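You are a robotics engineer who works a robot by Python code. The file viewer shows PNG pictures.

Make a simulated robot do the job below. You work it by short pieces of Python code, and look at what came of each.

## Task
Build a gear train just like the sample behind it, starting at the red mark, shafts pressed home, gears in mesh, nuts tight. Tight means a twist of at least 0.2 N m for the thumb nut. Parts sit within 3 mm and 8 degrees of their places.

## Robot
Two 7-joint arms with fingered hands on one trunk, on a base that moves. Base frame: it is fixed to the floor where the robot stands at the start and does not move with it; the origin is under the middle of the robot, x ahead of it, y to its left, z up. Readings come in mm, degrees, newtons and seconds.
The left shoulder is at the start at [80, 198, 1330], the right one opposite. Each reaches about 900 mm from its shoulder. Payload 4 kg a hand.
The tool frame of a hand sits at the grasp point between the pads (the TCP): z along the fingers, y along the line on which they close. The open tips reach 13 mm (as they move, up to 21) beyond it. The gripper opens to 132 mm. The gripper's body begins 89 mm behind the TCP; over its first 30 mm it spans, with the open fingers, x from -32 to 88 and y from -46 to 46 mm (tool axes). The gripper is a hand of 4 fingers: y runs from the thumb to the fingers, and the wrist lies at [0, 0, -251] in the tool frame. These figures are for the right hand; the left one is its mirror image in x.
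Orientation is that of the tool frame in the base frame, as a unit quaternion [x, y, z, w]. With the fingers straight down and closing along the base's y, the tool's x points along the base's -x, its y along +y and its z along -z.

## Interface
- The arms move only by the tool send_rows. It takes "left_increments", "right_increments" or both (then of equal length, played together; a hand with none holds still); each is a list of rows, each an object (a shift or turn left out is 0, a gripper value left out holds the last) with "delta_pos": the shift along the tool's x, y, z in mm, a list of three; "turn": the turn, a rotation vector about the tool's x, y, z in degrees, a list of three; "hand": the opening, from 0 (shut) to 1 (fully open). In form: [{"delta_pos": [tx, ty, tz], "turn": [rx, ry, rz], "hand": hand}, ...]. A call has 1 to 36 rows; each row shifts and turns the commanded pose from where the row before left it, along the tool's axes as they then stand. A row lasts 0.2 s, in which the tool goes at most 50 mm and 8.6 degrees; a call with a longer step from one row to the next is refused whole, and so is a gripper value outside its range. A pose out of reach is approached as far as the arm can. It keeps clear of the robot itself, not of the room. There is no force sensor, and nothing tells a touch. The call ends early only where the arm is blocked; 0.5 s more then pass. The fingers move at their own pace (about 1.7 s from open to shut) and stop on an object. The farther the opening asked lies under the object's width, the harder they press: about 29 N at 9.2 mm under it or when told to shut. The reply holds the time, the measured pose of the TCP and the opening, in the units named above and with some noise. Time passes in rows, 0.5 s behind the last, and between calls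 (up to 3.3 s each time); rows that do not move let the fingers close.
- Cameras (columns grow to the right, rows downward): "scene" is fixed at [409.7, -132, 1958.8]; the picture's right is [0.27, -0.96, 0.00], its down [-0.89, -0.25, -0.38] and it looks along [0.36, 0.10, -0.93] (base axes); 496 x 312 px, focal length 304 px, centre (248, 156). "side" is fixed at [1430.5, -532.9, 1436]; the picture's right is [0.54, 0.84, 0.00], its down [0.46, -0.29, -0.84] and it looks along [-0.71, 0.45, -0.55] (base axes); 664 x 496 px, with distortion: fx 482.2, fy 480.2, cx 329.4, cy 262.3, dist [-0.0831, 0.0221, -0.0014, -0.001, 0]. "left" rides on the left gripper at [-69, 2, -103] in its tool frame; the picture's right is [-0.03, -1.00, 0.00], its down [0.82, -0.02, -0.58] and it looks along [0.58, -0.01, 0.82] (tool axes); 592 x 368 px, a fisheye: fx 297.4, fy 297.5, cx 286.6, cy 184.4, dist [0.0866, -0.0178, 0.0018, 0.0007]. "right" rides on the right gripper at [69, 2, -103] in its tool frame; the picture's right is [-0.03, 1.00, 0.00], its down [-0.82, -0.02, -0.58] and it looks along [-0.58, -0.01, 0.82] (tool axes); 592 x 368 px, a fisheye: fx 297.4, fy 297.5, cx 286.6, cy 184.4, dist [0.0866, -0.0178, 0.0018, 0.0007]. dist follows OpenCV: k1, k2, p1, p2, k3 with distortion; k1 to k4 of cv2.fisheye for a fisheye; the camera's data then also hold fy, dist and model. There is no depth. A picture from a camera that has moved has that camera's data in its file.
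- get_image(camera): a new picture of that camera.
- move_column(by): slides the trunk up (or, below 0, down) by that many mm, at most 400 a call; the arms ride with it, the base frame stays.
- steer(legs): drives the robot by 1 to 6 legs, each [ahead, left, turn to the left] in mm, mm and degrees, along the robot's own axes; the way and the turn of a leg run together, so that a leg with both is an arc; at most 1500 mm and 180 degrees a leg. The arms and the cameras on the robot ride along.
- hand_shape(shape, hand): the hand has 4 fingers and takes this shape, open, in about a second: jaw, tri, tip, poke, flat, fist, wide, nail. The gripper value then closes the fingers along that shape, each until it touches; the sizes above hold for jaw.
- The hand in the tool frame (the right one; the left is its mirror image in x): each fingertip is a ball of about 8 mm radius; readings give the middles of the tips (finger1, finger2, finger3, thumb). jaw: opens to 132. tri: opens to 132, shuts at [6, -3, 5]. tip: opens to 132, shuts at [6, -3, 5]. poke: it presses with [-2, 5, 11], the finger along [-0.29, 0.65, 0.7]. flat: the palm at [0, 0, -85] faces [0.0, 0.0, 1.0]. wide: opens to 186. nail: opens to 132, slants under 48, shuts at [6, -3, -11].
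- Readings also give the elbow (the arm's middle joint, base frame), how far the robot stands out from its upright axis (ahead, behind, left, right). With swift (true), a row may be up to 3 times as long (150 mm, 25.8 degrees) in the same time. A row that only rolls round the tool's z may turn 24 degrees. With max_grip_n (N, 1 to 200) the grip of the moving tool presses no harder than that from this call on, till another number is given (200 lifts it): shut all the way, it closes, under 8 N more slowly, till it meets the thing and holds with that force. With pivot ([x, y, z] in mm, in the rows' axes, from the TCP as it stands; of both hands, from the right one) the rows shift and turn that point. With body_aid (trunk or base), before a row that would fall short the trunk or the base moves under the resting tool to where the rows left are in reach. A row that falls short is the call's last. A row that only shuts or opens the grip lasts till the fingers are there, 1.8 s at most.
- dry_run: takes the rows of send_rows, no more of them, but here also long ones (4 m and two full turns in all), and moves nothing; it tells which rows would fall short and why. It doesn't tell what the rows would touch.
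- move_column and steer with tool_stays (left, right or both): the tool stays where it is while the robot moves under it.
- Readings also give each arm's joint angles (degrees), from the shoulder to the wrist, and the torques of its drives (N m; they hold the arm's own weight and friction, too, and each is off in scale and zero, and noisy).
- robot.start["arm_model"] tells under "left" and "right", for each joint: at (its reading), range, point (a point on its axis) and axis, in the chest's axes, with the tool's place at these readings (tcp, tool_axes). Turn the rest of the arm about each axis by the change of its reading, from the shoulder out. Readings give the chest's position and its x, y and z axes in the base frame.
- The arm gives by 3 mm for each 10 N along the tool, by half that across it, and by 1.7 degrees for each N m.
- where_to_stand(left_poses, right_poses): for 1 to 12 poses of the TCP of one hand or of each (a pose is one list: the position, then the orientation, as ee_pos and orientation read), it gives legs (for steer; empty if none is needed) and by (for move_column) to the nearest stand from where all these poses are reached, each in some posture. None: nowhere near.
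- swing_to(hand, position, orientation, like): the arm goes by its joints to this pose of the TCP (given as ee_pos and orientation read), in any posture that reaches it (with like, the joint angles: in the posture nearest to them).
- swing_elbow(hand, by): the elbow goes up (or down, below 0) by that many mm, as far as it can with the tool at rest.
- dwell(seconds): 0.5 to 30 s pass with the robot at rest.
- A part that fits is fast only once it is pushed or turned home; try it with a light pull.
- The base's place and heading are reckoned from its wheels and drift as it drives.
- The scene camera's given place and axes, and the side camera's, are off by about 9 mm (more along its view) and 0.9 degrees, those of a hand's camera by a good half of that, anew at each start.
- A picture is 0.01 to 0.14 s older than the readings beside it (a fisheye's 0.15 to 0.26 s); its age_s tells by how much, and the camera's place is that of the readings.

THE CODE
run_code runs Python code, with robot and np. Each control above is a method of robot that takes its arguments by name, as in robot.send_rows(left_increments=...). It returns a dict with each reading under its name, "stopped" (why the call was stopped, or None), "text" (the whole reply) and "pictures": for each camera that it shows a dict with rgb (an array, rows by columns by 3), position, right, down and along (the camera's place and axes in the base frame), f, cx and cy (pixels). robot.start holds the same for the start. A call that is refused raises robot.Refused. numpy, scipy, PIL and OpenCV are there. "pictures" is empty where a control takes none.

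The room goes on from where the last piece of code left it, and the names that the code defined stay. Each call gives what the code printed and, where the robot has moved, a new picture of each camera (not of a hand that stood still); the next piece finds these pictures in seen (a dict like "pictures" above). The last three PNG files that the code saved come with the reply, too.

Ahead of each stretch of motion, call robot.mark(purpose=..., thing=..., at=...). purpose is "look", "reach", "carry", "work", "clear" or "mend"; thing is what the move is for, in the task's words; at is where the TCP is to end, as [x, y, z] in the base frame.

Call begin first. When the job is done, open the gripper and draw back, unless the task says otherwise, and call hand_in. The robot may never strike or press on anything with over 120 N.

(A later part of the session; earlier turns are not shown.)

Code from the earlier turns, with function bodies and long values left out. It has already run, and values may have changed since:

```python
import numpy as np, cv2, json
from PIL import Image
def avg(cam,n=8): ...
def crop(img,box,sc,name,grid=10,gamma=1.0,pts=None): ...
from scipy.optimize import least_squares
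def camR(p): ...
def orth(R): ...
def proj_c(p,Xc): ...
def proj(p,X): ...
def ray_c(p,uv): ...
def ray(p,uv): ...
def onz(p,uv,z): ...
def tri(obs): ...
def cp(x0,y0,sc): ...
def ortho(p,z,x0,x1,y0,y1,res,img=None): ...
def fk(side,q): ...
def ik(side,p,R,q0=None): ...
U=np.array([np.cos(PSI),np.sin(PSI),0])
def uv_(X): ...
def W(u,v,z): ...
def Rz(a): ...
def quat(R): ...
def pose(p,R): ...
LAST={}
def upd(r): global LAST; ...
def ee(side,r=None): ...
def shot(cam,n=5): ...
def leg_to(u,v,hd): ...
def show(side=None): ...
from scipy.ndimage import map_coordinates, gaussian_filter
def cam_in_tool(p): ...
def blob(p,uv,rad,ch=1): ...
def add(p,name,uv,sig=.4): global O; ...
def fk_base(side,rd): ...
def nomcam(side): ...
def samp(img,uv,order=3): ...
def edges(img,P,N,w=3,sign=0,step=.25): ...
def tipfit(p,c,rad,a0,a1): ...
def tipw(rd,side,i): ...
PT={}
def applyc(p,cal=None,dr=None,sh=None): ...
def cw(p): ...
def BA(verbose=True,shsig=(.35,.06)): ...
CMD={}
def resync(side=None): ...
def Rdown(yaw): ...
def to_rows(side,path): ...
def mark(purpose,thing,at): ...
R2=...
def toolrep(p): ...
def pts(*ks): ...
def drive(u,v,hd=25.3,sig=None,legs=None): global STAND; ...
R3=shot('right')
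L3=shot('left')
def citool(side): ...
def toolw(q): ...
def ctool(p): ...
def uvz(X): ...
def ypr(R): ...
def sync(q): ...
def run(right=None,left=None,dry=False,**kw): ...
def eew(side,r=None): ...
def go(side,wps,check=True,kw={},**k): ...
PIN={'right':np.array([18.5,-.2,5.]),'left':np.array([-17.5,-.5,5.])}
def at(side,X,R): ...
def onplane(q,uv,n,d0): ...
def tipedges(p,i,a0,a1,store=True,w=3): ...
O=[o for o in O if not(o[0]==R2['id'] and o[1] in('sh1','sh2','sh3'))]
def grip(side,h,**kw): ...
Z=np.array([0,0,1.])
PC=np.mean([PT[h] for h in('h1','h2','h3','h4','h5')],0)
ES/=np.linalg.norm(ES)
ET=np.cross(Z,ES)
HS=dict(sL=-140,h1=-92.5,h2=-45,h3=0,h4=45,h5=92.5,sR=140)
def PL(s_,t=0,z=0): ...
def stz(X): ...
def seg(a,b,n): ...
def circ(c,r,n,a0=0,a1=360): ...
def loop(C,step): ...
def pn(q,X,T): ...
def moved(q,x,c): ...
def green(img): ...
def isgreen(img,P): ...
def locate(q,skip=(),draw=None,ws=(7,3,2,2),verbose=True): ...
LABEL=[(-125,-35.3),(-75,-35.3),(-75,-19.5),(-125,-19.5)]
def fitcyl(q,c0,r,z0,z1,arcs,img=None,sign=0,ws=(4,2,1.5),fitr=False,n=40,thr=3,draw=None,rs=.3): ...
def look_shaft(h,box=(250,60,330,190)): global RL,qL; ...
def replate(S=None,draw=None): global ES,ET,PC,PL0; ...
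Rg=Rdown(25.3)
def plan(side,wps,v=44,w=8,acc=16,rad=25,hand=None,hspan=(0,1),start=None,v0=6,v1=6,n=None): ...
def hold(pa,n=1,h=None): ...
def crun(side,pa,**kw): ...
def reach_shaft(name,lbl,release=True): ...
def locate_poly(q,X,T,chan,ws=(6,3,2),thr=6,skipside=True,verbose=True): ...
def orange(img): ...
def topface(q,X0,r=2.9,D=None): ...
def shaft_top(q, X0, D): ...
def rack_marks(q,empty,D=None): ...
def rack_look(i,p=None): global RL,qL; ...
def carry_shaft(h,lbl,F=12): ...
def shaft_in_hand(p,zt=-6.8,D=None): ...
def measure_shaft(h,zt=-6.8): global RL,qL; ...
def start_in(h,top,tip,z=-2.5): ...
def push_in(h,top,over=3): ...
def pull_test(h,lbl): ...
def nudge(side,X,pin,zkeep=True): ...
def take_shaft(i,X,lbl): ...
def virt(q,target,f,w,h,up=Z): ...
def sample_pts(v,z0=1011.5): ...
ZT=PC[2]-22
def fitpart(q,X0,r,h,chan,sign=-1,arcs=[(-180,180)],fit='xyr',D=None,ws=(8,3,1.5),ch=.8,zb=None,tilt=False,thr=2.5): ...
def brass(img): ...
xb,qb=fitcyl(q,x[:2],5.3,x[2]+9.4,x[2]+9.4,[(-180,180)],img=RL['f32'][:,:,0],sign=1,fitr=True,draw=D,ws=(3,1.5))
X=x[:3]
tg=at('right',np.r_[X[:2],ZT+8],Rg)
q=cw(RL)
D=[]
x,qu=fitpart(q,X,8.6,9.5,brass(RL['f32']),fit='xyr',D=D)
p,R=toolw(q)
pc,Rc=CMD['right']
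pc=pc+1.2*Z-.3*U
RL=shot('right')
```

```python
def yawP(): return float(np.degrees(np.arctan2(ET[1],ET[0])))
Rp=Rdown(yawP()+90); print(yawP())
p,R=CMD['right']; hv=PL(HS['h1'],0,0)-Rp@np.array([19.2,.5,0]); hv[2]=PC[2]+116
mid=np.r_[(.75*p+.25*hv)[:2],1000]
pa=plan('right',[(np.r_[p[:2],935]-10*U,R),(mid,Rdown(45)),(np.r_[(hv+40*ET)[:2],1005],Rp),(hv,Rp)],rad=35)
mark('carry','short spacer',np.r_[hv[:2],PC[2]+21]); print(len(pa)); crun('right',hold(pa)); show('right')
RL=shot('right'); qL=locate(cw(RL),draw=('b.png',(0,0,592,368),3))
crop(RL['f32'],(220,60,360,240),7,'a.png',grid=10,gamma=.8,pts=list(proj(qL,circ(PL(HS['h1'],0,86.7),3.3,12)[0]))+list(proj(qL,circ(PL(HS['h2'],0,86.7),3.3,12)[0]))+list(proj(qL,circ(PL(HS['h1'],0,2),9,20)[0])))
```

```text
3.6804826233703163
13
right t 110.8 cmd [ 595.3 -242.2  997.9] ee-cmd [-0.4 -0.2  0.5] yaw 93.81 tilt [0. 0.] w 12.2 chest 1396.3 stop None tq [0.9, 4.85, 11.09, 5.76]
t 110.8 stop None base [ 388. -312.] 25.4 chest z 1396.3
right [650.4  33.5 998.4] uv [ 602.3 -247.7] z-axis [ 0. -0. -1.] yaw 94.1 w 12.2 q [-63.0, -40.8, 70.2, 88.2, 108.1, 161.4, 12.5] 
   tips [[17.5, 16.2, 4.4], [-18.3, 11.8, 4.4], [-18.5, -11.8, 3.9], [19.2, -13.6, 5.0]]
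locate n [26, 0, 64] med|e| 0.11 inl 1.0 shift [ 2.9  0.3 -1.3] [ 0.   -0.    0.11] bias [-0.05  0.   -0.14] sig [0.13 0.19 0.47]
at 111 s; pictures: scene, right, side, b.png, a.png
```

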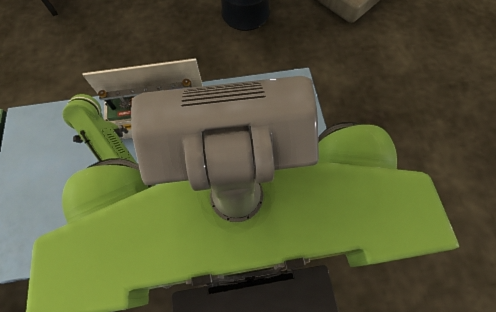

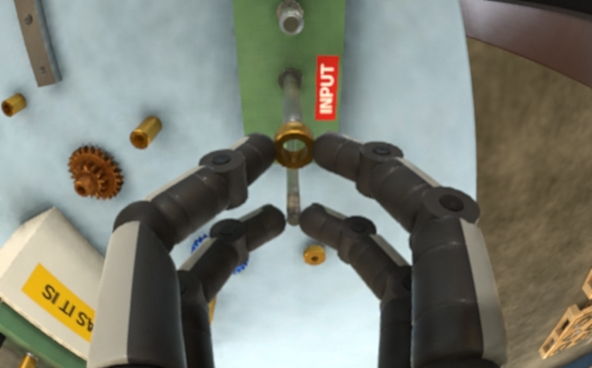

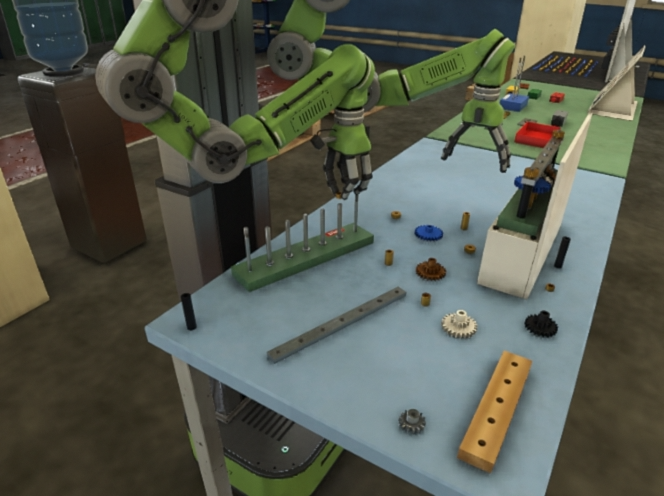

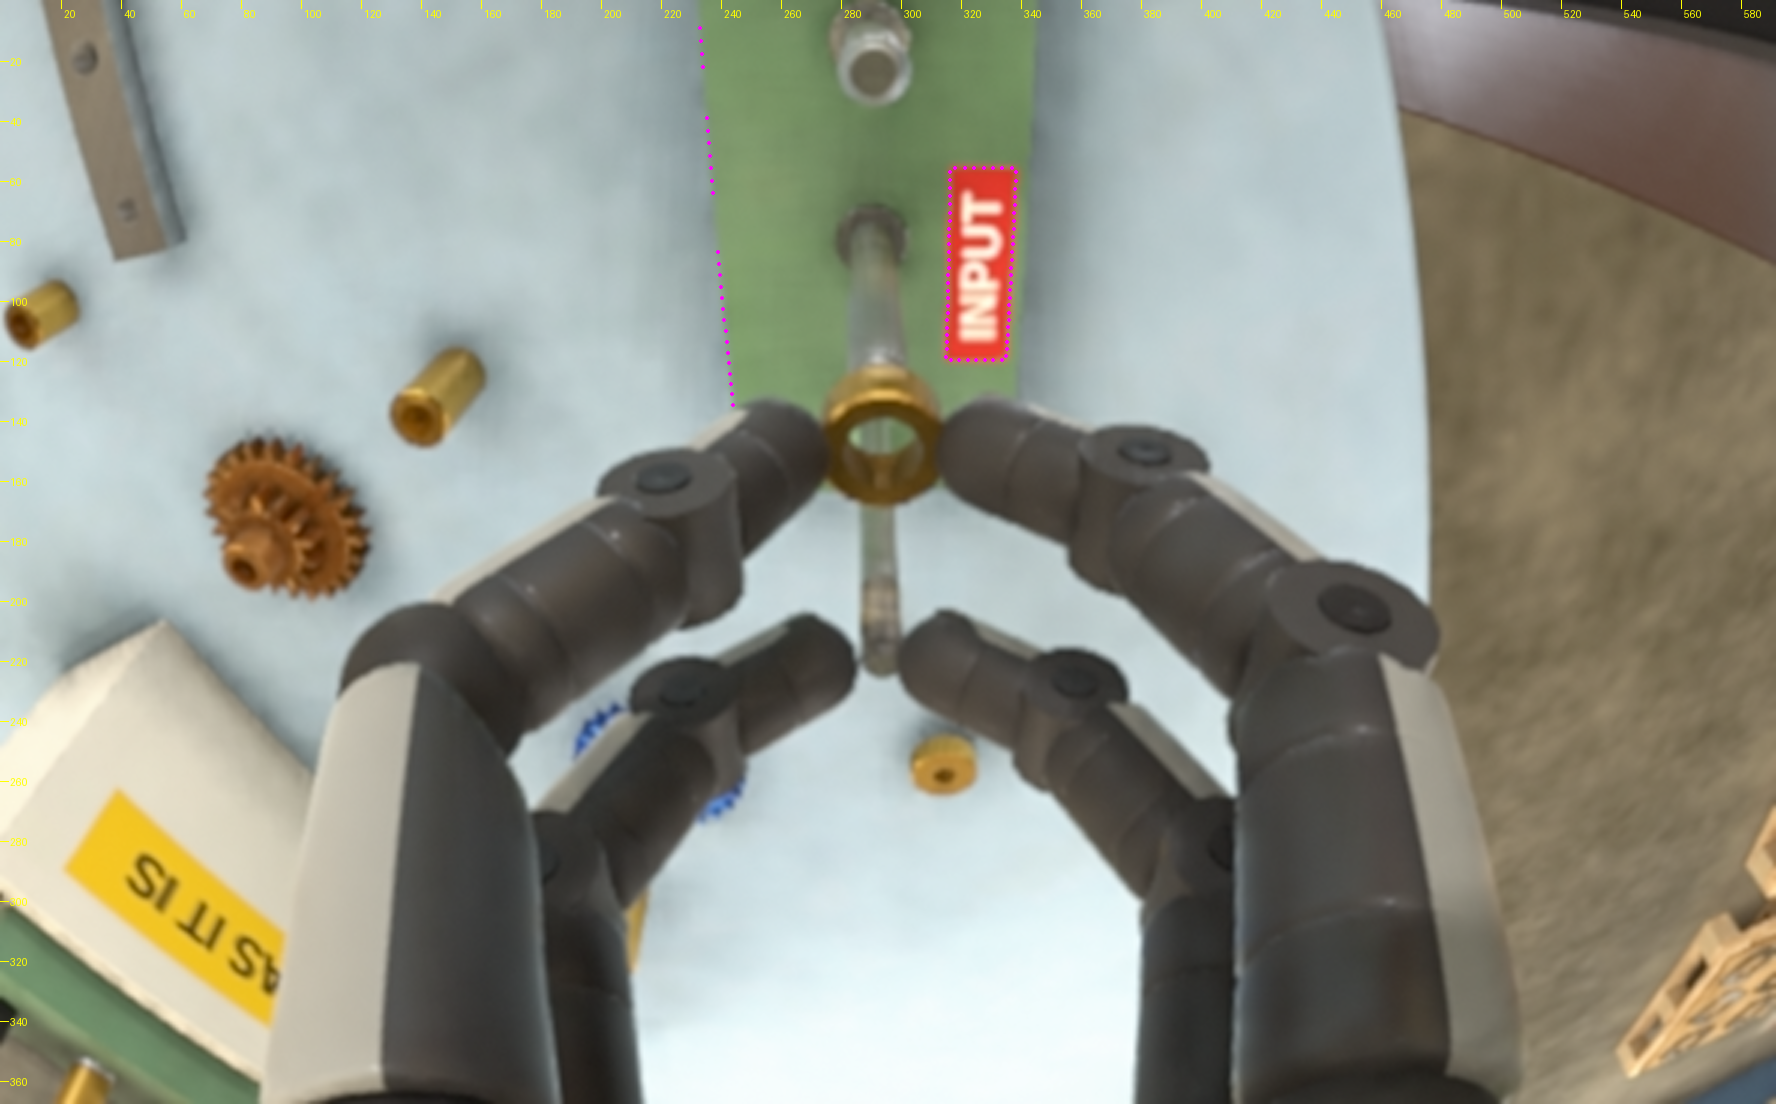

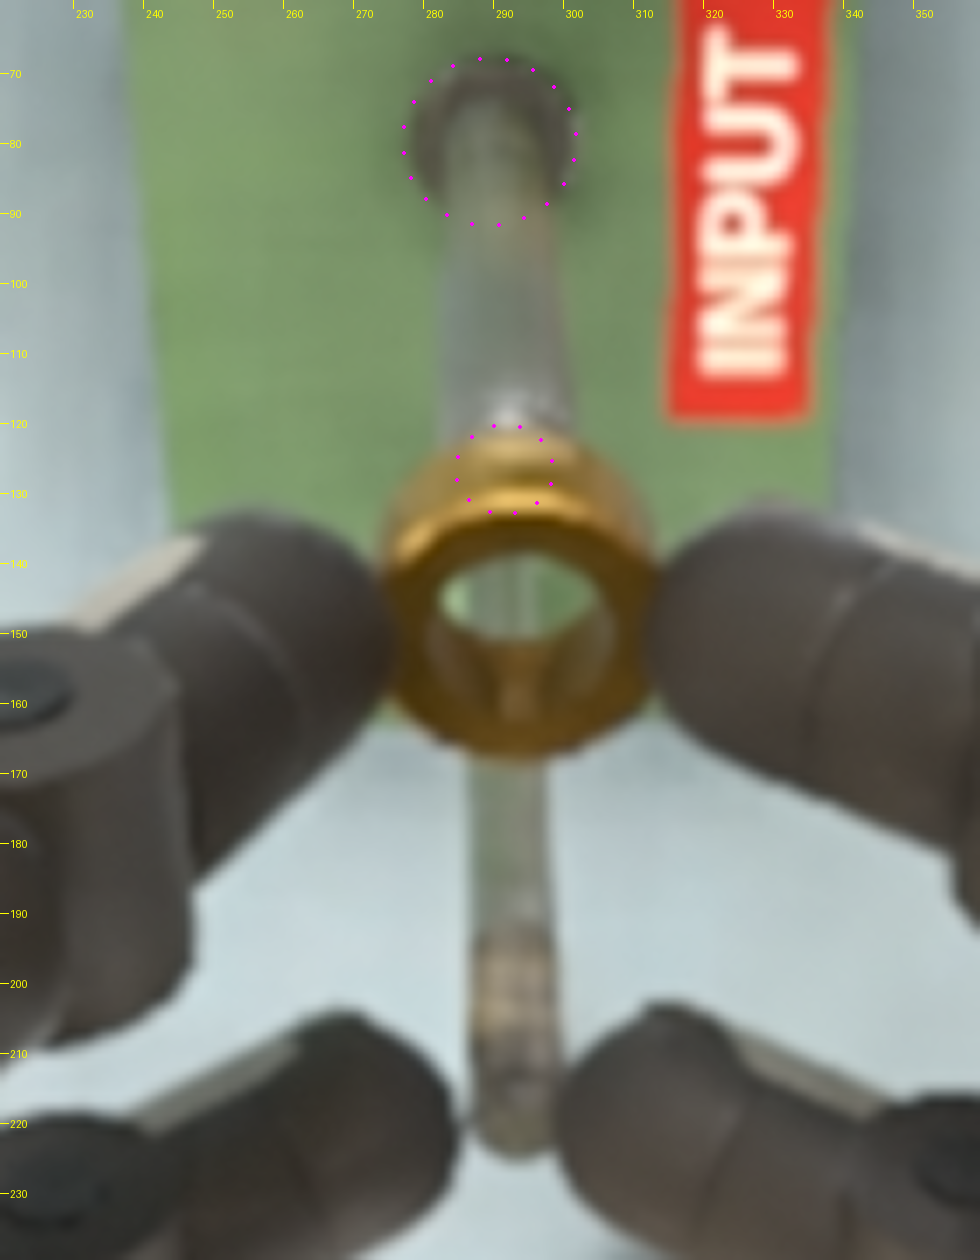

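```python
ZS=86.7; RF=3.3
def lum(img): return img.mean(2)
def locate2(q,tops=(),draw=None,ws=(6,3,1.5,1.5),verbose=True,extra=(),tiltsig=.08,outline=True):
    img=q['f32']; H,Wd=img.shape[:2]; gi=gaussian_filter(img,(.4,.4,0)); G=[]
    gch=green(gi); rch=gi[:,:,0]-gi[:,:,1]
    if outline:
        X,T=loop([PL(-165,-37.5),PL(165,-37.5),PL(165,37.5),PL(-165,37.5)],3); G.append(dict(X=X,T=T,ch=gch,sg=1,thr=2.5,kind='out',bs=.25))
    X,T=loop([PL(*c) for c in LABEL],2); G.append(dict(X=X,T=T,ch=rch,sg=1,thr=12,kind='lab',bs=.25))
    for h in tops:
        X,T=circ(PL(HS[h],0,ZS),RF,28); G.append(dict(X=X,T=T,ch=lum(gi),sg=0,thr=4,kind='top',bs=.6))
    G+=list(extra); ng=len(G); x=np.zeros(6+ng); c=toolw(q)[0]
    for w in ws:
        qq=moved(q,x,c); Xs=[];Es=[];Ns=[];Ks=[]
        for k,g in enumerate(G):
            X,T=g['X'],g['T']; P,N=pn(qq,X,T); N*=np.sign((N*(proj(qq,X+np.cross(Z,T)*.3)-P)).sum(1))[:,None]
            ok=(P[:,0]>3)&(P[:,0]<Wd-4)&(P[:,1]>3)&(P[:,1]<H-4)
            if g['kind']=='top' and w>4: continue
            if not ok.any(): continue
            E=P.copy(); st=np.zeros(len(P)); E[ok],st[ok]=edges(g['ch'],P[ok],N[ok],w=(min(w,2) if g['kind']=='top' else w)+.5,sign=g['sg']); ok&=st>g['thr']
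            if g['kind']=='out':
                ok&=~(((qq['position']-X)*np.cross(T,Z)).sum(1)>2)&isgreen(img,E+2.2*N)&(samp(lum(gi),E-3.5*N,1)>.55*samp(lum(gi),E+3*N,1))
            if g['kind']=='lab': ok&=isgreen(img,E-2*N)
            Xs.append(X[ok]);Es.append(E[ok]);Ns.append(N[ok]);Ks.append(np.full(ok.sum(),k))
        X,E,N,K=[np.concatenate(a_) for a_ in(Xs,Es,Ns,Ks)]; bs=np.array([g['bs'] for g in G])
        f=lambda x_:np.r_[(((proj(moved(q,x_,c),X)-E)*N).sum(1)-x_[6:][K])/.3,x_[:3]/4,x_[3:5]/tiltsig,x_[5]/.6,x_[6:]/bs]
        r=least_squares(f,x,loss='cauchy',f_scale=1.0 if w<4 else 4); x=r.x
    qq=moved(q,x,c); e=r.fun[:len(X)]*.3; sg=np.sqrt(np.diag(np.linalg.inv(r.jac.T@r.jac)))
    if verbose: print('locate n',[int((K==k).sum()) for k in range(ng)],'med',[round(float(np.median(np.abs(e[K==k]))),2) if (K==k).any() else None for k in range(ng)],'shift',stz(PC+x[:3]),x[3:6].round(2),'bias',x[6:].round(2),'sig',sg[:3].round(2))
    if draw is not None: draw.extend(proj(qq,X))
    return qq
D=[]; qL=locate2(cw(RL),tops=('h2',),draw=D); p,R=toolw(qL); print(stz(p),ypr(R))
def flipcam(p):
    """camera in a tool frame turned so that z is up: (x,y,z)->(x,-y,-z)"""
    ct=ctool(p); F=np.diag([1.,-1,-1]); q=dict(ct); q['position']=F@ct['position']; q['right'],q['down'],q['along']=(F@camR(ct)).T; return q
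FL=np.array([1.,-1,-1])
def spacer_in_hand(p,zb,h,D,x0=None,tilt=False):
    fc=flipcam(p); x0=PIN[p['cam']] if x0 is None else x0
    x,qu=fitpart(fc,np.array([x0[0],-x0[1],-zb]),8.6,h,brass(p['f32']),fit='xyab' if tilt else 'xy',arcs=[(-75,75),(135,225)],D=D,ws=(7,3,1.5))
    ax=(Z+np.r_[x[5:7],0]); ax/=np.linalg.norm(ax)
    xb,qb=fitcyl(fc,(x[:3]+ax*h)[:2],5.4,-zb+h-.6,-zb+h-.6,[(-70,70)],img=brass(p['f32']),sign=1,draw=D,ws=(3,1.5))
    print('spacer foot in tool',(x[:3]*FL).round(2),'lean',np.degrees(x[5:7]).round(1),qu,'top bore',(xb[:2]*FL[:2]).round(2),qb)
    return x[:3]*FL,(x[:3]+ax*h)*FL
foot,top=spacer_in_hand(RL,13.9,10,D); print('foot',stz(p+R@foot)-[HS['h1'],0,ZS])
crop(RL['f32'],(210,0,370,200),7,'a.png',grid=10,gamma=.8,pts=D)
```

```text
locate n [54, 45, 28] med [0.07, 0.09, 0.08] shift [-0.57  2.7   2.73] [-0.01 -0.19  0.18] bias [1.14 0.34 0.  ] sig [0.1  0.06 0.47]
[-110.56    0.97  120.27] yaw 93.90 tilt [ 0.27 -0.02]
spacer foot in tool [19.88  1.43 13.9 ] lean [0. 0.] (48, 0.44) top bore [19.54  1.33] (31, 0.14)
foot [ 1.8  -0.33 19.64]
at 111 s; pictures: a.png
```

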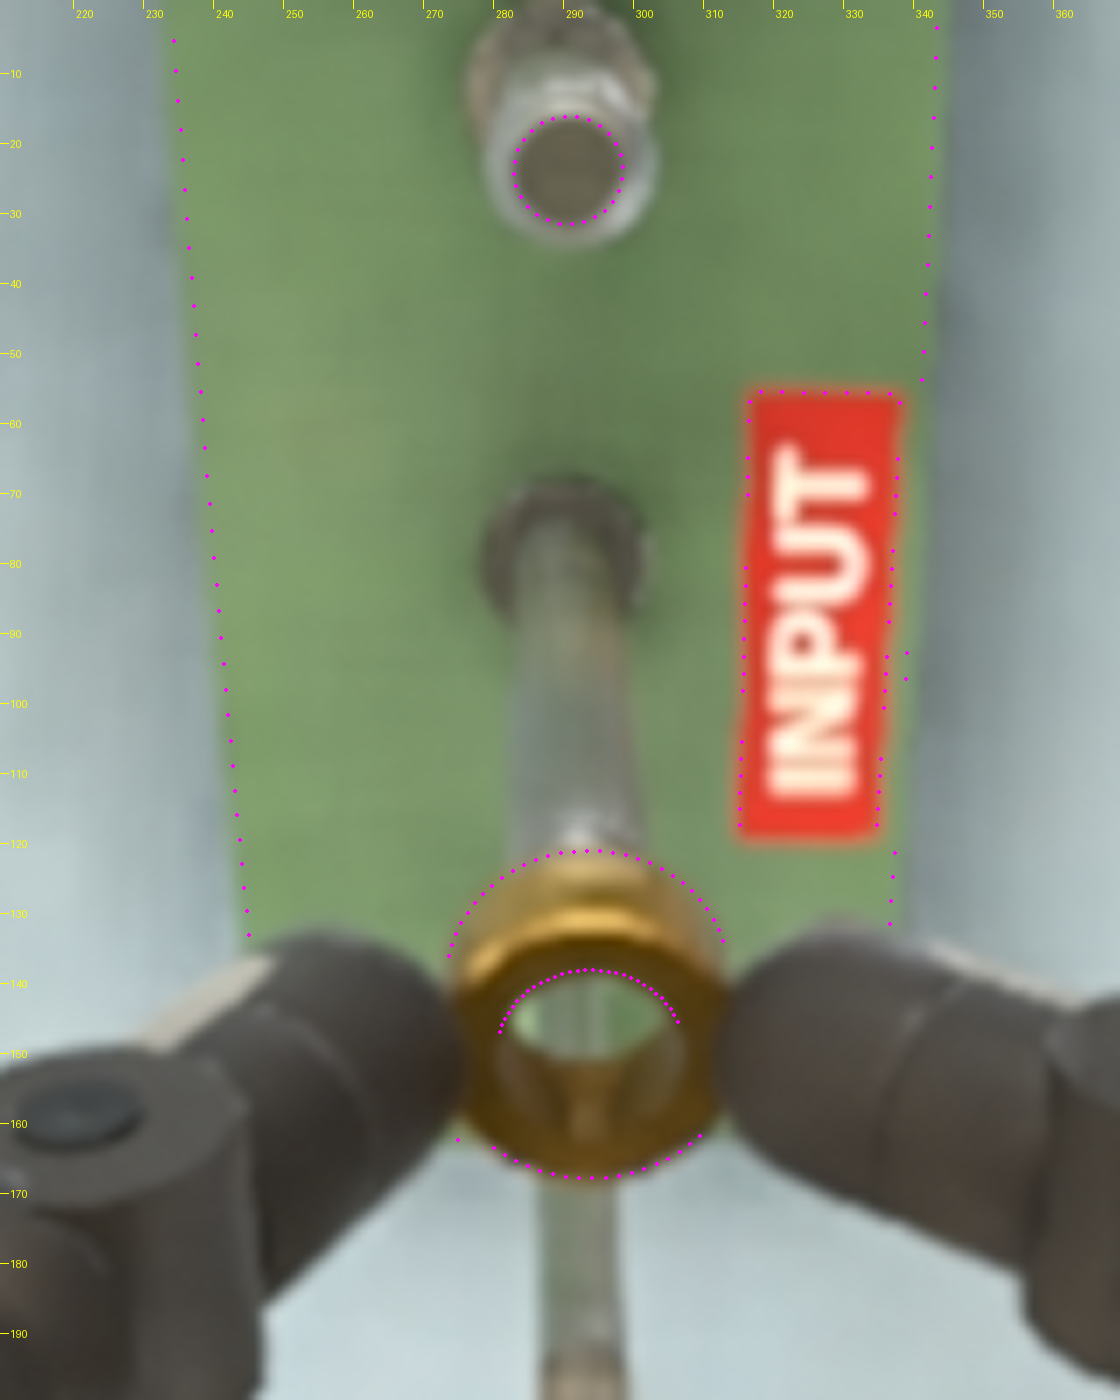

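```python
import inspect
def locate2(q,tops=(),draw=None,ws=(6,3,1.5,1.5),verbose=True,extra=(),tiltsig=.08,outline=True,zsig=1.5):
    img=q['f32']; H,Wd=img.shape[:2]; gi=gaussian_filter(img,(.4,.4,0)); G=[]
    if outline:
        X,T=loop([PL(-165,-37.5),PL(165,-37.5),PL(165,37.5),PL(-165,37.5)],3); G.append(dict(X=X,T=T,ch=gi,sg=0,thr=7,kind='out',bs=.25,b0=.15))
    X,T=loop([PL(*c) for c in LABEL],2); G.append(dict(X=X,T=T,ch=gi,sg=0,thr=8,kind='lab',bs=.1,b0=.17))
    for h in tops:
        X,T=circ(PL(HS[h],0,ZS),RF,28); G.append(dict(X=X,T=T,ch=lum(gi),sg=0,thr=4,kind='top',bs=.6,b0=0))
    G+=list(extra); ng=len(G); b0=np.array([g['b0'] for g in G]); x=np.r_[np.zeros(6),b0]; c=toolw(q)[0]
    for w in ws:
        qq=moved(q,x,c); Xs=[];Es=[];Ns=[];Ks=[]
        for k,g in enumerate(G):
            X,T=g['X'],g['T']; P,N=pn(qq,X,T); N*=np.sign((N*(proj(qq,X+np.cross(Z,T)*.3)-P)).sum(1))[:,None]
            ok=(P[:,0]>3)&(P[:,0]<Wd-4)&(P[:,1]>3)&(P[:,1]<H-4)
            if (g['kind']=='top' and w>4) or not ok.any(): continue
            E=P.copy(); st=np.zeros(len(P)); E[ok],st[ok]=edges(g['ch'],P[ok],N[ok],w=(min(w,2) if g['kind']=='top' else w)+.5,sign=g['sg']); ok&=st>g['thr']
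            if g['kind']=='out':
                c_=np.stack([samp(img[:,:,j],E-3*N,1) for j in range(3)],-1)
                ok&=~(((qq['position']-X)*np.cross(T,Z)).sum(1)>2)&isgreen(img,E+2.5*N)&(c_[:,2]>.93*c_[:,1])&(c_[:,2]>1.04*c_[:,0])
            if g['kind']=='lab': ok&=isgreen(img,E-2.3*N)&(samp(img[:,:,0],E+2*N,1)>1.6*samp(img[:,:,1],E+2*N,1))
            Xs.append(X[ok]);Es.append(E[ok]);Ns.append(N[ok]);Ks.append(np.full(ok.sum(),k))
        X,E,N,K=[np.concatenate(a_) for a_ in(Xs,Es,Ns,Ks)]; bs=np.array([g['bs'] for g in G])
        f=lambda x_:np.r_[(((proj(moved(q,x_,c),X)-E)*N).sum(1)-x_[6:][K])/.3,x_[:3]/[4,4,zsig],x_[3:5]/tiltsig,x_[5]/.6,(x_[6:]-b0)/bs]
        r=least_squares(f,x,loss='cauchy' if w>2 else 'soft_l1',f_scale=1.0 if w<4 else 4); x=r.x
    qq=moved(q,x,c); e=r.fun[:len(X)]*.3; sg=np.sqrt(np.diag(np.linalg.inv(r.jac.T@r.jac)))
    if verbose: print('locate n',[int((K==k).sum()) for k in range(ng)],'med',[round(float(np.median(np.abs(e[K==k]))),2) if (K==k).any() else None for k in range(ng)],'shift',stz(PC+x[:3]),x[3:6].round(2),'bias',x[6:].round(2),'sig',sg[:3].round(2))
    if draw is not None: draw.extend(proj(qq,X))
    return qq
qL=locate2(cw(RL),tops=('h2',)); p,R=toolw(qL); foot=np.array([19.7,1.4,13.9]); e=stz(p+R@foot)-[HS['h1'],0,ZS]; print(stz(p),ypr(R),'foot',e)
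def onto(side,h,foot,ztop,z1,Rn=None):
    p,R=toolw(qL); CMD[side]=(p,R); Rn=R if Rn is None else Rn; z0=stz(p+R@foot)[2]-ztop; T=lambda zz:PL(HS[h],0,ztop+zz)-Rn@foot
    zs=[z for z in(z0-.35*(z0-3),z0-.75*(z0-3),3) if z>=z1 and z<z0]+([.5*(3+z1)] if z1<0 else [])+[z1,z1]
    run(**{side:[(T(z),Rn,None) for z in zs]})
assert 13<e[2]<20
onto('right','h1',foot,ZS,2.0)
RL=shot('right'); D=[]; qL=locate2(cw(RL),tops=('h2',),draw=D); p,R=toolw(qL); f2,t2=spacer_in_hand(RL,13.9,10,D); print('foot',stz(p+R@foot)-[HS['h1'],0,ZS])
S=shot('side',8); c=proj(cw(S),PL(HS['h1']))[0]
crop(RL['f32'],(210,0,370,240),5,'a.png',grid=10,gamma=.8,pts=D); crop(S['f32'],(c[0]-25,c[1]-65,c[0]+25,c[1]+10),14,'b.png',grid=5,gamma=.8,pts=proj(cw(S),np.array([PL(HS['h1'],0,z) for z in range(0,130,10)])))
```

```text
locate n [30, 64, 28] med [0.12, 0.16, 0.07] shift [-0.76  2.86 -0.35] [0.13 0.08 0.12] bias [ 0.33  0.22 -0.18] sig [0.11 0.05 0.56]
[-110.75    1.12  117.19] yaw 93.84 tilt [0.08 0.22] foot [ 1.39 -0.22 16.51]
right t 111.9 cmd [ 596.3 -242.   984.6] ee-cmd [-1.8  1.4 -2.7] yaw 93.81 tilt [0. 0.] w 11.9 chest 1398.2 stop None tq [0.6, 5.15, 10.69, 6.36]
locate n [40, 64, 28] med [0.07, 0.18, 0.11] shift [-0.56  2.16  2.46] [0.12 0.05 0.09] bias [ 0.91  0.19 -0.15] sig [0.1  0.05 0.46]
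spacer foot in tool [19.89  1.42 13.9 ] lean [0. 0.] (48, 0.24) top bore [22.5   1.17] (31, 0.51)
foot [0.23 0.36 3.26]
at 112 s; pictures: scene, right, side, a.png, b.png
```

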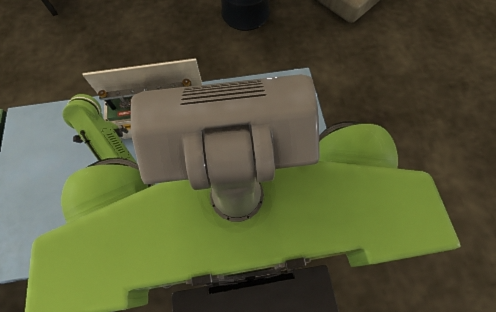

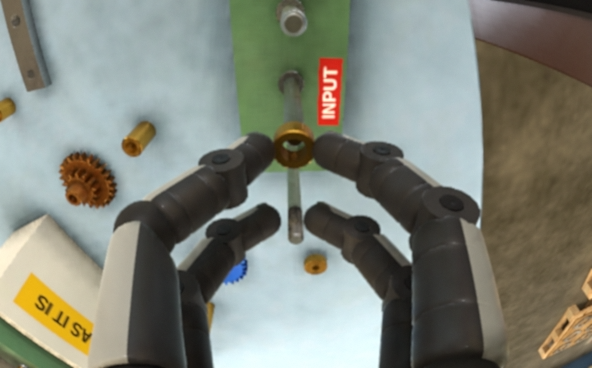

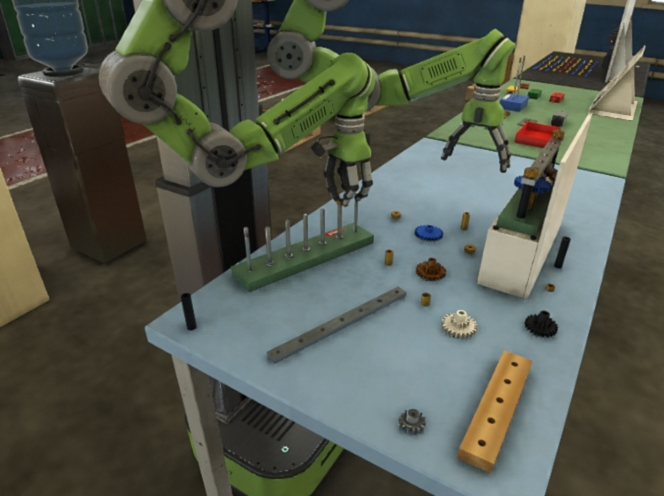

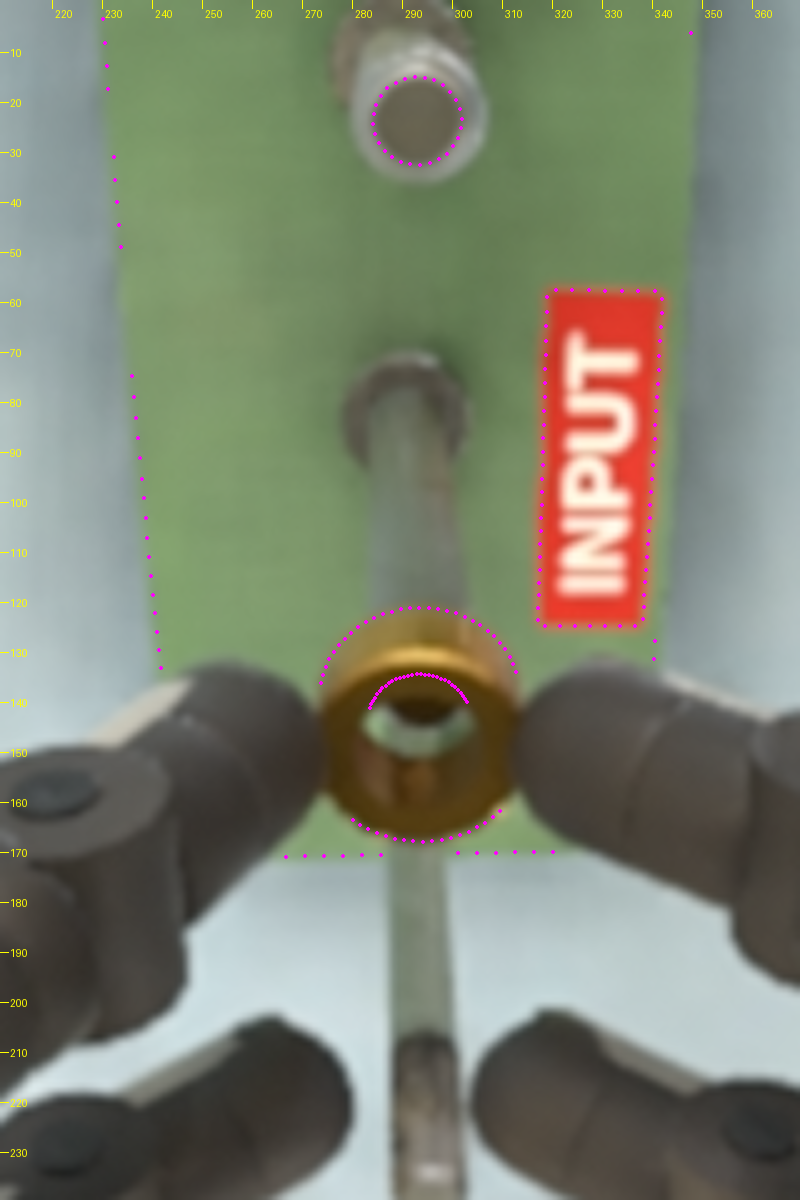

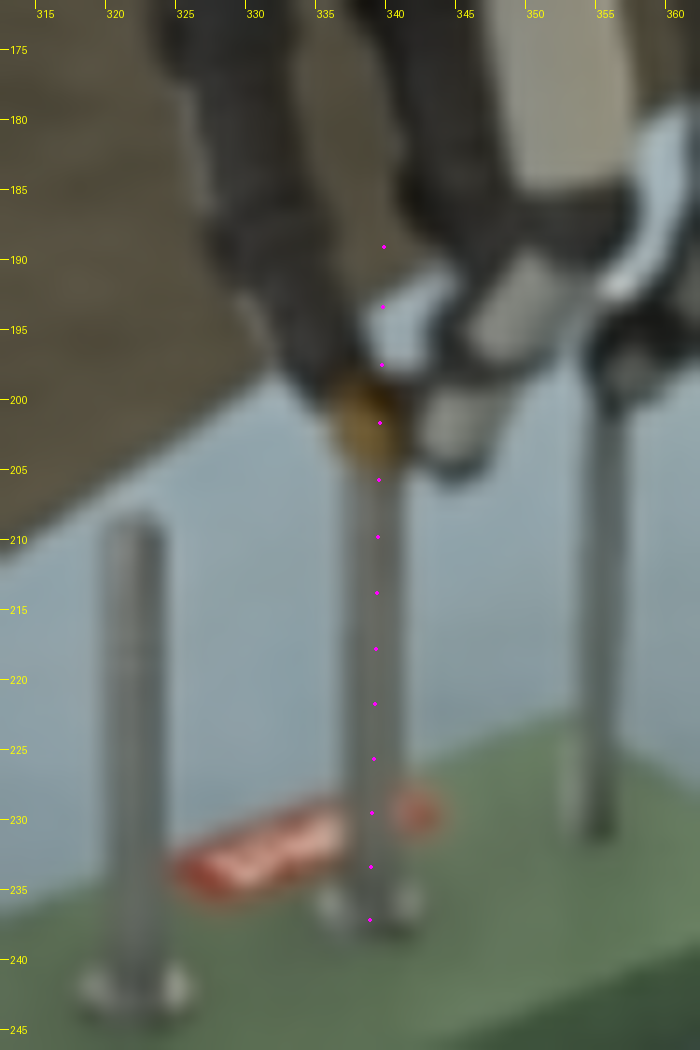

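```python
pc,Rc=CMD['right']; d=-.2*ES-.3*ET; z0=pc[2]-PC[2]; pc=pc+d
pa=plan('right',[(pc-9*Z,Rc,3.5),(np.r_[pc[:2],PC[2]+21],Rc,18)],v0=3,v1=3,rad=1)
crun('right',hold(pa))
RL=shot('right'); D=[]; qL=locate2(cw(RL),draw=D); p,R=toolw(qL); print(stz(p),LAST['right_fingertips'])
S=shot('side',8); c=proj(cw(S),PL(HS['h1']))[0]
crop(RL['f32'],(170,0,410,300),4,'a.png',grid=10,gamma=.8,pts=D); crop(S['f32'],(c[0]-35,c[1]-65,c[0]+35,c[1]+10),14,'b.png',grid=5,gamma=.8,pts=proj(cw(S),np.array([PL(HS['h1'],0,z) for z in range(0,130,10)])))
```

```text
right t 114.2 cmd [ 596.1 -241.8  902.9] ee-cmd [-0.2  2.  -1.8] yaw 93.81 tilt [-0.04  0.11] w 13.1 chest 1398.2 stop None tq [0.62, 4.99, 9.57, 6.52]
locate n [47, 27] med [0.07, 0.19] shift [0.   2.94 0.57] [ 0.29 -0.09  0.12] bias [1.09 0.29] sig [0.09 0.16 0.24]
[-112.38    1.98   20.62] [[17.5, 16.2, 4.4], [-18.5, 10.6, 4.2], [-18.1, -10.0, 3.6], [19.3, -12.9, 5.3]]
at 114 s; pictures: scene, right, side, a.png, b.png
```

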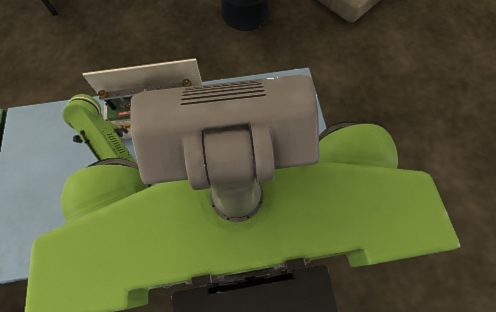

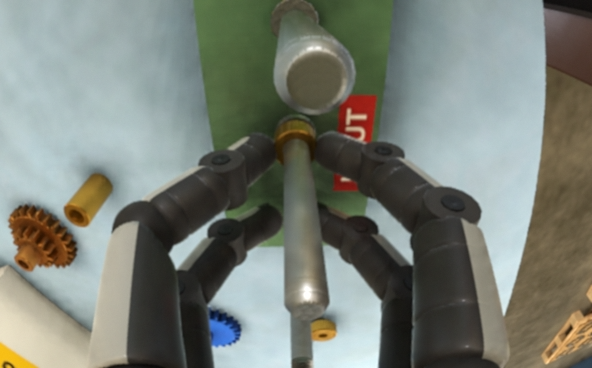

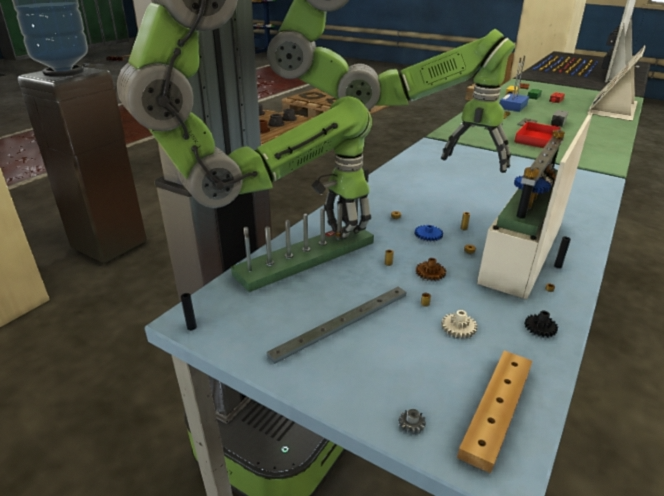

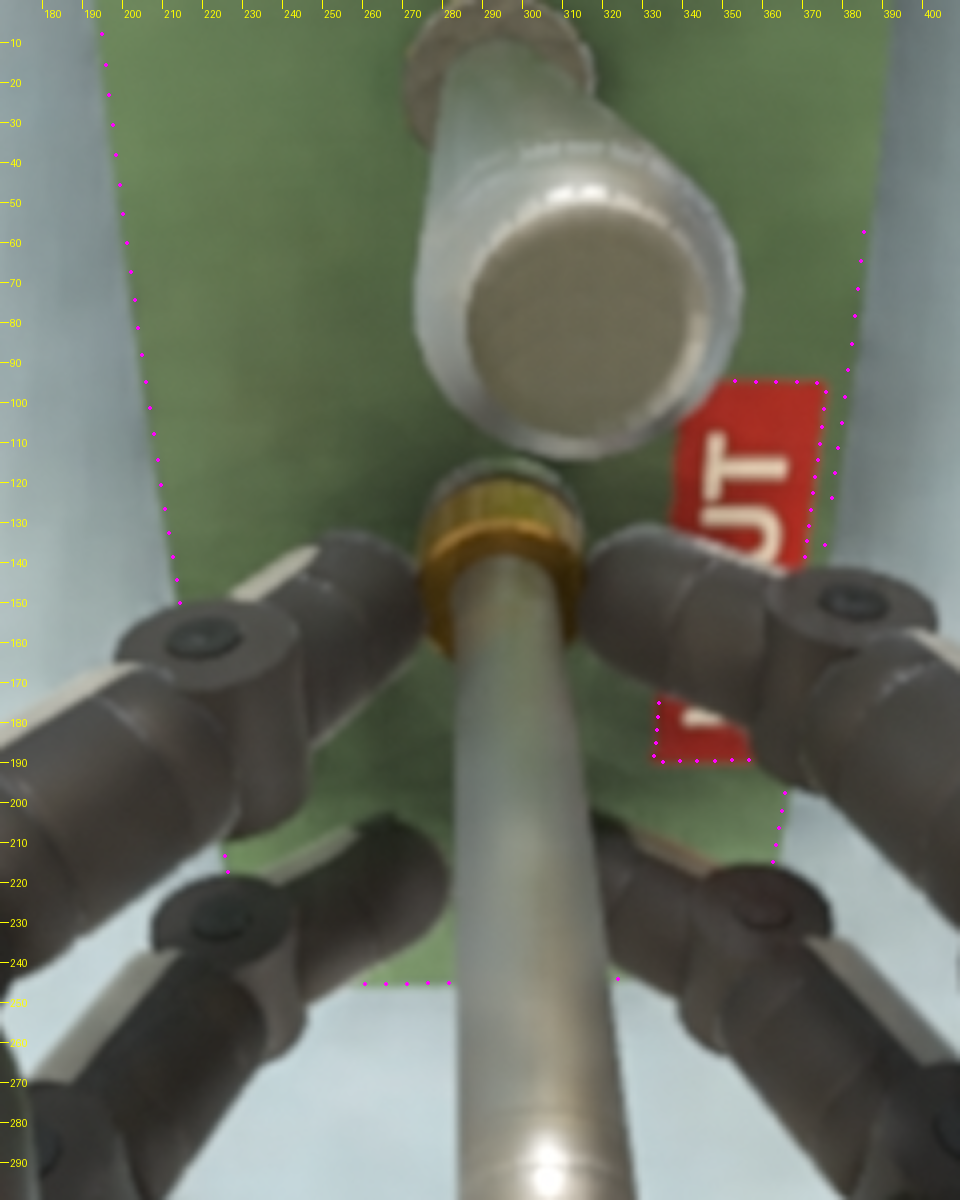

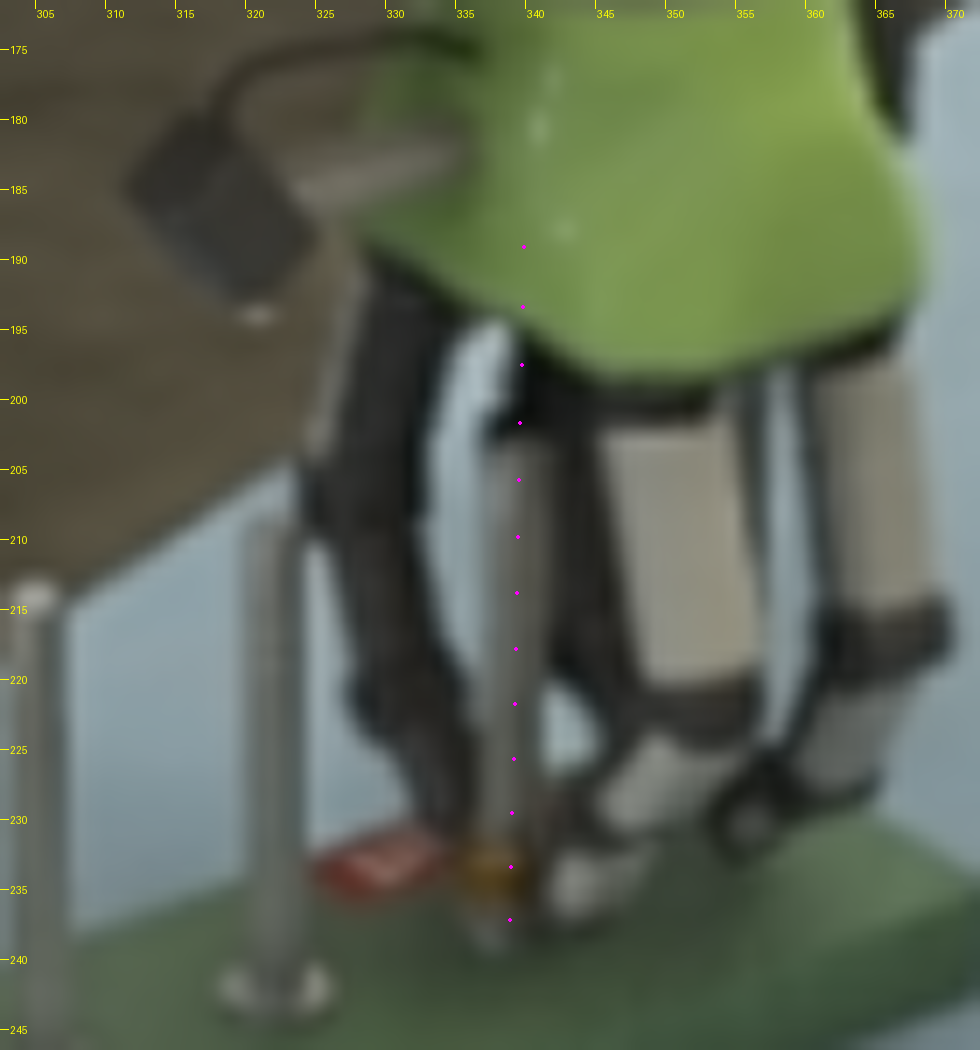

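```python
def leave_and_reach(side,X,zball,Rn,lbl,opening=30,clear=122,zc=None,via=None,lblclear='spacer',F=10,dz=18):
    p,R=CMD[side]; hv=at(side,np.r_[X[:2],zball+dz],Rn); up=np.r_[p[:2],max(PC[2]+clear,p[2]+8)]
    d=hv-up; d[2]=0; L=np.linalg.norm(d); d/=L
    wps=[(up,R,30)]+(via if via is not None else [(up+d*min(90,.5*L),R),(np.r_[(hv-d*15)[:2],max(hv[2]+25,930)],Rn)])+[(hv,Rn)]
    pa=[(p,R,opening/132)]+plan(side,wps,rad=14)
    mark('clear',lblclear,up)
    t=run(dry=True,**{side:pa}); assert t.startswith('every'),t
    mark('reach',lbl,hv-dz*Z); run(**{side:hold(pa)},max_grip_n=F)
def see_part(side,X0,h,r=8.6,chan=brass,box=(220,70,360,210),arcs=[(-180,180)],sign=-1):
    global RL,qL
    RL=shot(side); qL=cw(RL); D=[]; p,R=toolw(qL)
    x,qu=fitpart(qL,np.r_[X0[:2],ZT],r,h,chan(RL['f32']),fit='xyr',D=D,arcs=arcs,sign=sign)
    print('part',uvz(x[:3]),'was',uvz(X0)[:2],'r',x[3].round(2),qu,'tool',uvz(p),'ee',uvz(eew(side)[0]),ypr(R),'in tool',(R.T@(x[:3]-p)).round(2))
    crop(RL['f32'],box,6,'a.png',grid=10,gamma=.8,pts=D); return x[:3]
CMD['right']=(toolw(qL)[0],CMD['right'][1])
leave_and_reach('right',PT['sp20'],ZT+16,Rp,'21 mm spacer')
X=see_part('right',PT['sp20'],21)
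```

```text
right t 118.3 cmd [ 847.8 -343.7  898.9] ee-cmd [-1.2 -0.1 -1.2] yaw 93.33 tilt [0. 0.] w 30.3 chest 1398.4 stop None tq [0.22, 10.41, 12.09, 6.57]
part [ 839.7 -360.1  859.9] was [ 840.8 -361.3] r 8.54 (88, 0.13) tool [ 845.1 -343.5  899.1] ee [ 846.5 -343.8  897.7] yaw 93.33 tilt [-0.02  0.01] in tool [17.42 -1.24 39.22]
at 118 s; pictures: scene, right, side, a.png
```

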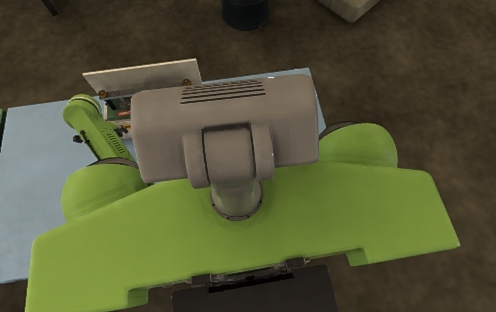

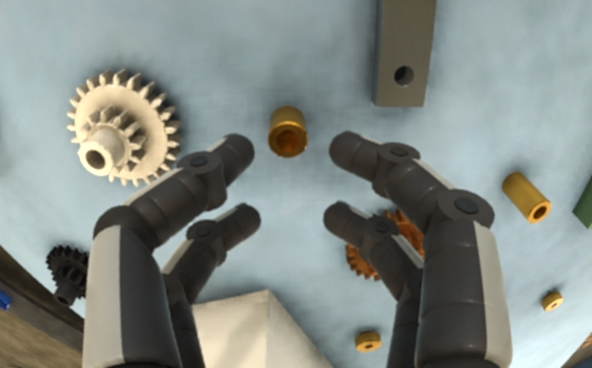

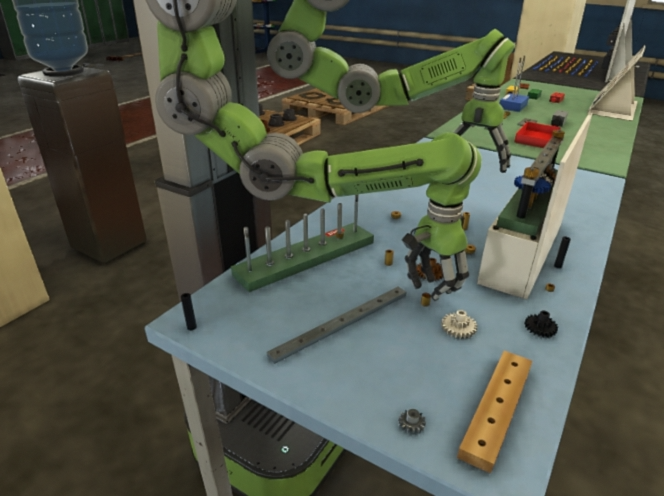

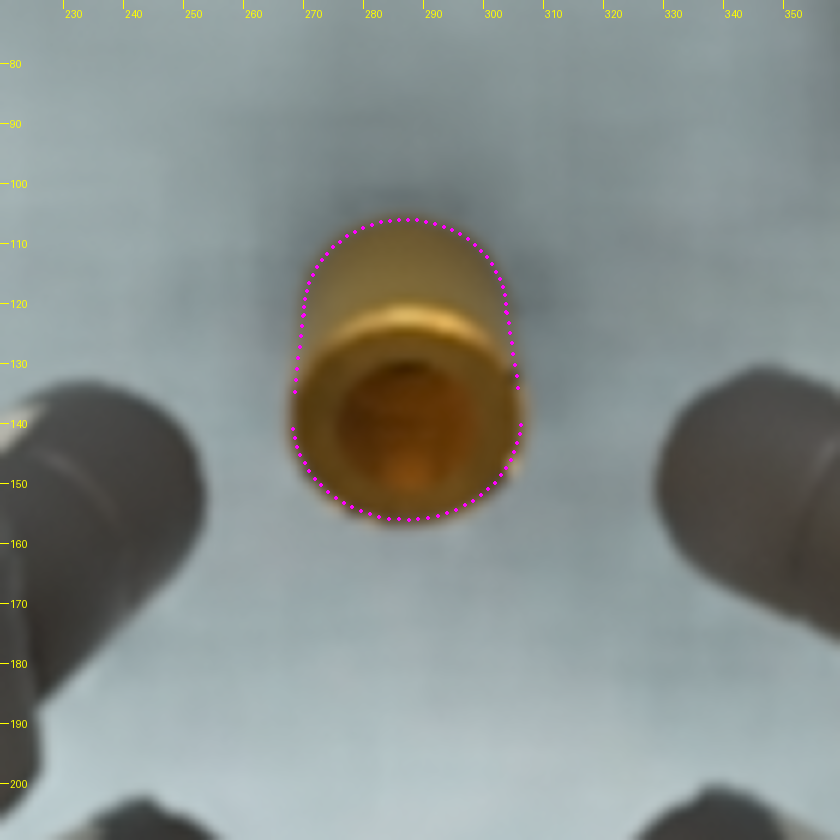

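```python
def descend(side,X,zball,Rn,pin=None):
    p,R=toolw(qL); p[2]=.5*(p[2]+eew(side)[0][2]); CMD[side]=(p,R)
    tg=np.r_[X[:2],zball]-Rn@(PIN[side] if pin is None else pin)
    run(**{side:hold(plan(side,[(tg,Rn)],v=9,v1=4))})
def close_and_carry(side,X,h,zfoot,lbl,Rn,ztop=None,cmd=12,F=10,lift=25,via=None,above=14,pin=None,zsafe=106):
    """zfoot: tool z of the part's foot"""
    ztop=ZS if ztop is None else ztop; pin=PIN[side] if pin is None else pin
    p,R=toolw(qL); e=R.T@(X-p)-pin; e[2]=0; pc,Rc=CMD[side]; first=[]
    if np.linalg.norm(e)>.7: pc=pc+.8*R@e; first=[(pc,Rc,None)]; print('nudge',e.round(2))
    hv=PL(HS[h],0,0)-Rn@np.r_[pin[:2],0]; hv[2]=PC[2]+max(ztop+above+zfoot,116)
    mark('carry',lbl,hv-60*Z)
    run(**{side:first+[(pc,Rc,cmd/132),(pc,Rc,None)]},max_grip_n=F)
    zc=max(PC[2]+zsafe+zfoot,hv[2]); d=pc-hv; d[2]=0; L=np.linalg.norm(d); d/=L
    wps=[(pc+lift*Z,Rc,12)]+(via if via is not None else [(np.r_[(hv+d*min(L-10,120))[:2],zc],Rn),(np.r_[(hv+d*15)[:2],zc],Rn)])+[(hv,Rn)]
    crun(side,hold(plan(side,wps,rad=25,v0=3)))
def see_spacer(side,h,zfoot,ht,tops,tilt=True,ztop=None):
    global RL,qL
    RL=shot(side); D=[]; qL=locate2(cw(RL),tops=tops,draw=D); p,R=toolw(qL); foot,top=spacer_in_hand(RL,zfoot,ht,D,tilt=tilt)
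    print('foot',(stz(p+R@foot)-[HS[h],0,ZS if ztop is None else ztop]).round(2),'top',(stz(p+R@top)-[HS[h],0,0]).round(2),ypr(R),LAST[side+'_fingertips'])
    S=shot('side',8); c=proj(cw(S),PL(HS[h]))[0]
    a=crop(RL['f32'],(210,0,370,200),5,None,grid=10,gamma=.8,pts=D); b=crop(S['f32'],(c[0]-25,c[1]-70,c[0]+25,c[1]+10),12,None,grid=5,gamma=.8,pts=proj(cw(S),np.array([PL(HS[h],0,z) for z in range(0,160,10)])))
    im=Image.new('RGB',(a.width+b.width,max(a.height,b.height))); im.paste(a,(0,0)); im.paste(b,(a.width,0)); im.save('a.png')
    return foot,top
descend('right',X,ZT+16.5,Rp); X=see_part('right',X,21)
zf=(toolw(qL)[0][2]+eew('right')[0][2]+2*CMD['right'][0][2])/4-ZT-.5; print('zfoot',zf)
close_and_carry('right',X,'h3',zf,'21 mm spacer',Rp)
foot,top=see_spacer('right','h3',zf,21,('h4',))
```

```text
right t 119.1 cmd [ 846.7 -342.5  881.4] ee-cmd [ 0.8 -1.  -0.1] yaw 93.73 tilt [-0.06 -0.15] w 30.3 chest 1393.0 stop None tq [0.44, 10.43, 11.7, 6.53]
part [ 839.9 -362.9  859.9] was [ 839.7 -360.1] r 8.19 (88, 0.11) tool [ 847.3 -343.6  880.9] ee [ 847.4 -343.5  881.3] yaw 93.82 tilt [-0.19 -0.1 ] in tool [20.6  -0.28 21.08]
zfoot 20.861188584019942
nudge [ 1.6  -0.28  0.  ]
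right t 121.0 cmd [ 846.4 -343.7  881.4] ee-cmd [ 0.7  0.2 -0.6] yaw 93.73 tilt [-0.06 -0.15] w 11.6 chest 1393.0 stop None tq [0.59, 10.65, 11.72, 6.31]
right t 124.1 cmd [ 560.7 -328.1 1003.4] ee-cmd [ 0.7 -1.3 -2.2] yaw 93.73 tilt [ 0.04 -0.11] w 11.9 chest 1392.5 stop None tq [0.91, 0.17, 8.92, 5.88]
locate n [54, 33, 28] med [0.09, 0.17, 0.18] shift [0.04 2.21 0.05] [0.11 0.08 0.08] bias [ 0.93  0.27 -0.07] sig [0.11 0.06 0.89]
spacer foot in tool [18.76  0.68 20.86] lean [-1.2 -0. ] (64, 0.17) top bore [18.83  0.12] (30, 0.21)
foot [ 0.93  1.44 15.84] top [  0.56   1.47 123.54] yaw 93.93 tilt [-0.01  0.21] [[17.8, 15.4, 6.1], [-18.3, 12.9, 5.4], [-17.9, -12.1, 4.9], [19.1, -14.0, 5.4]]
at 124 s; pictures: scene, right, side, a.png
```

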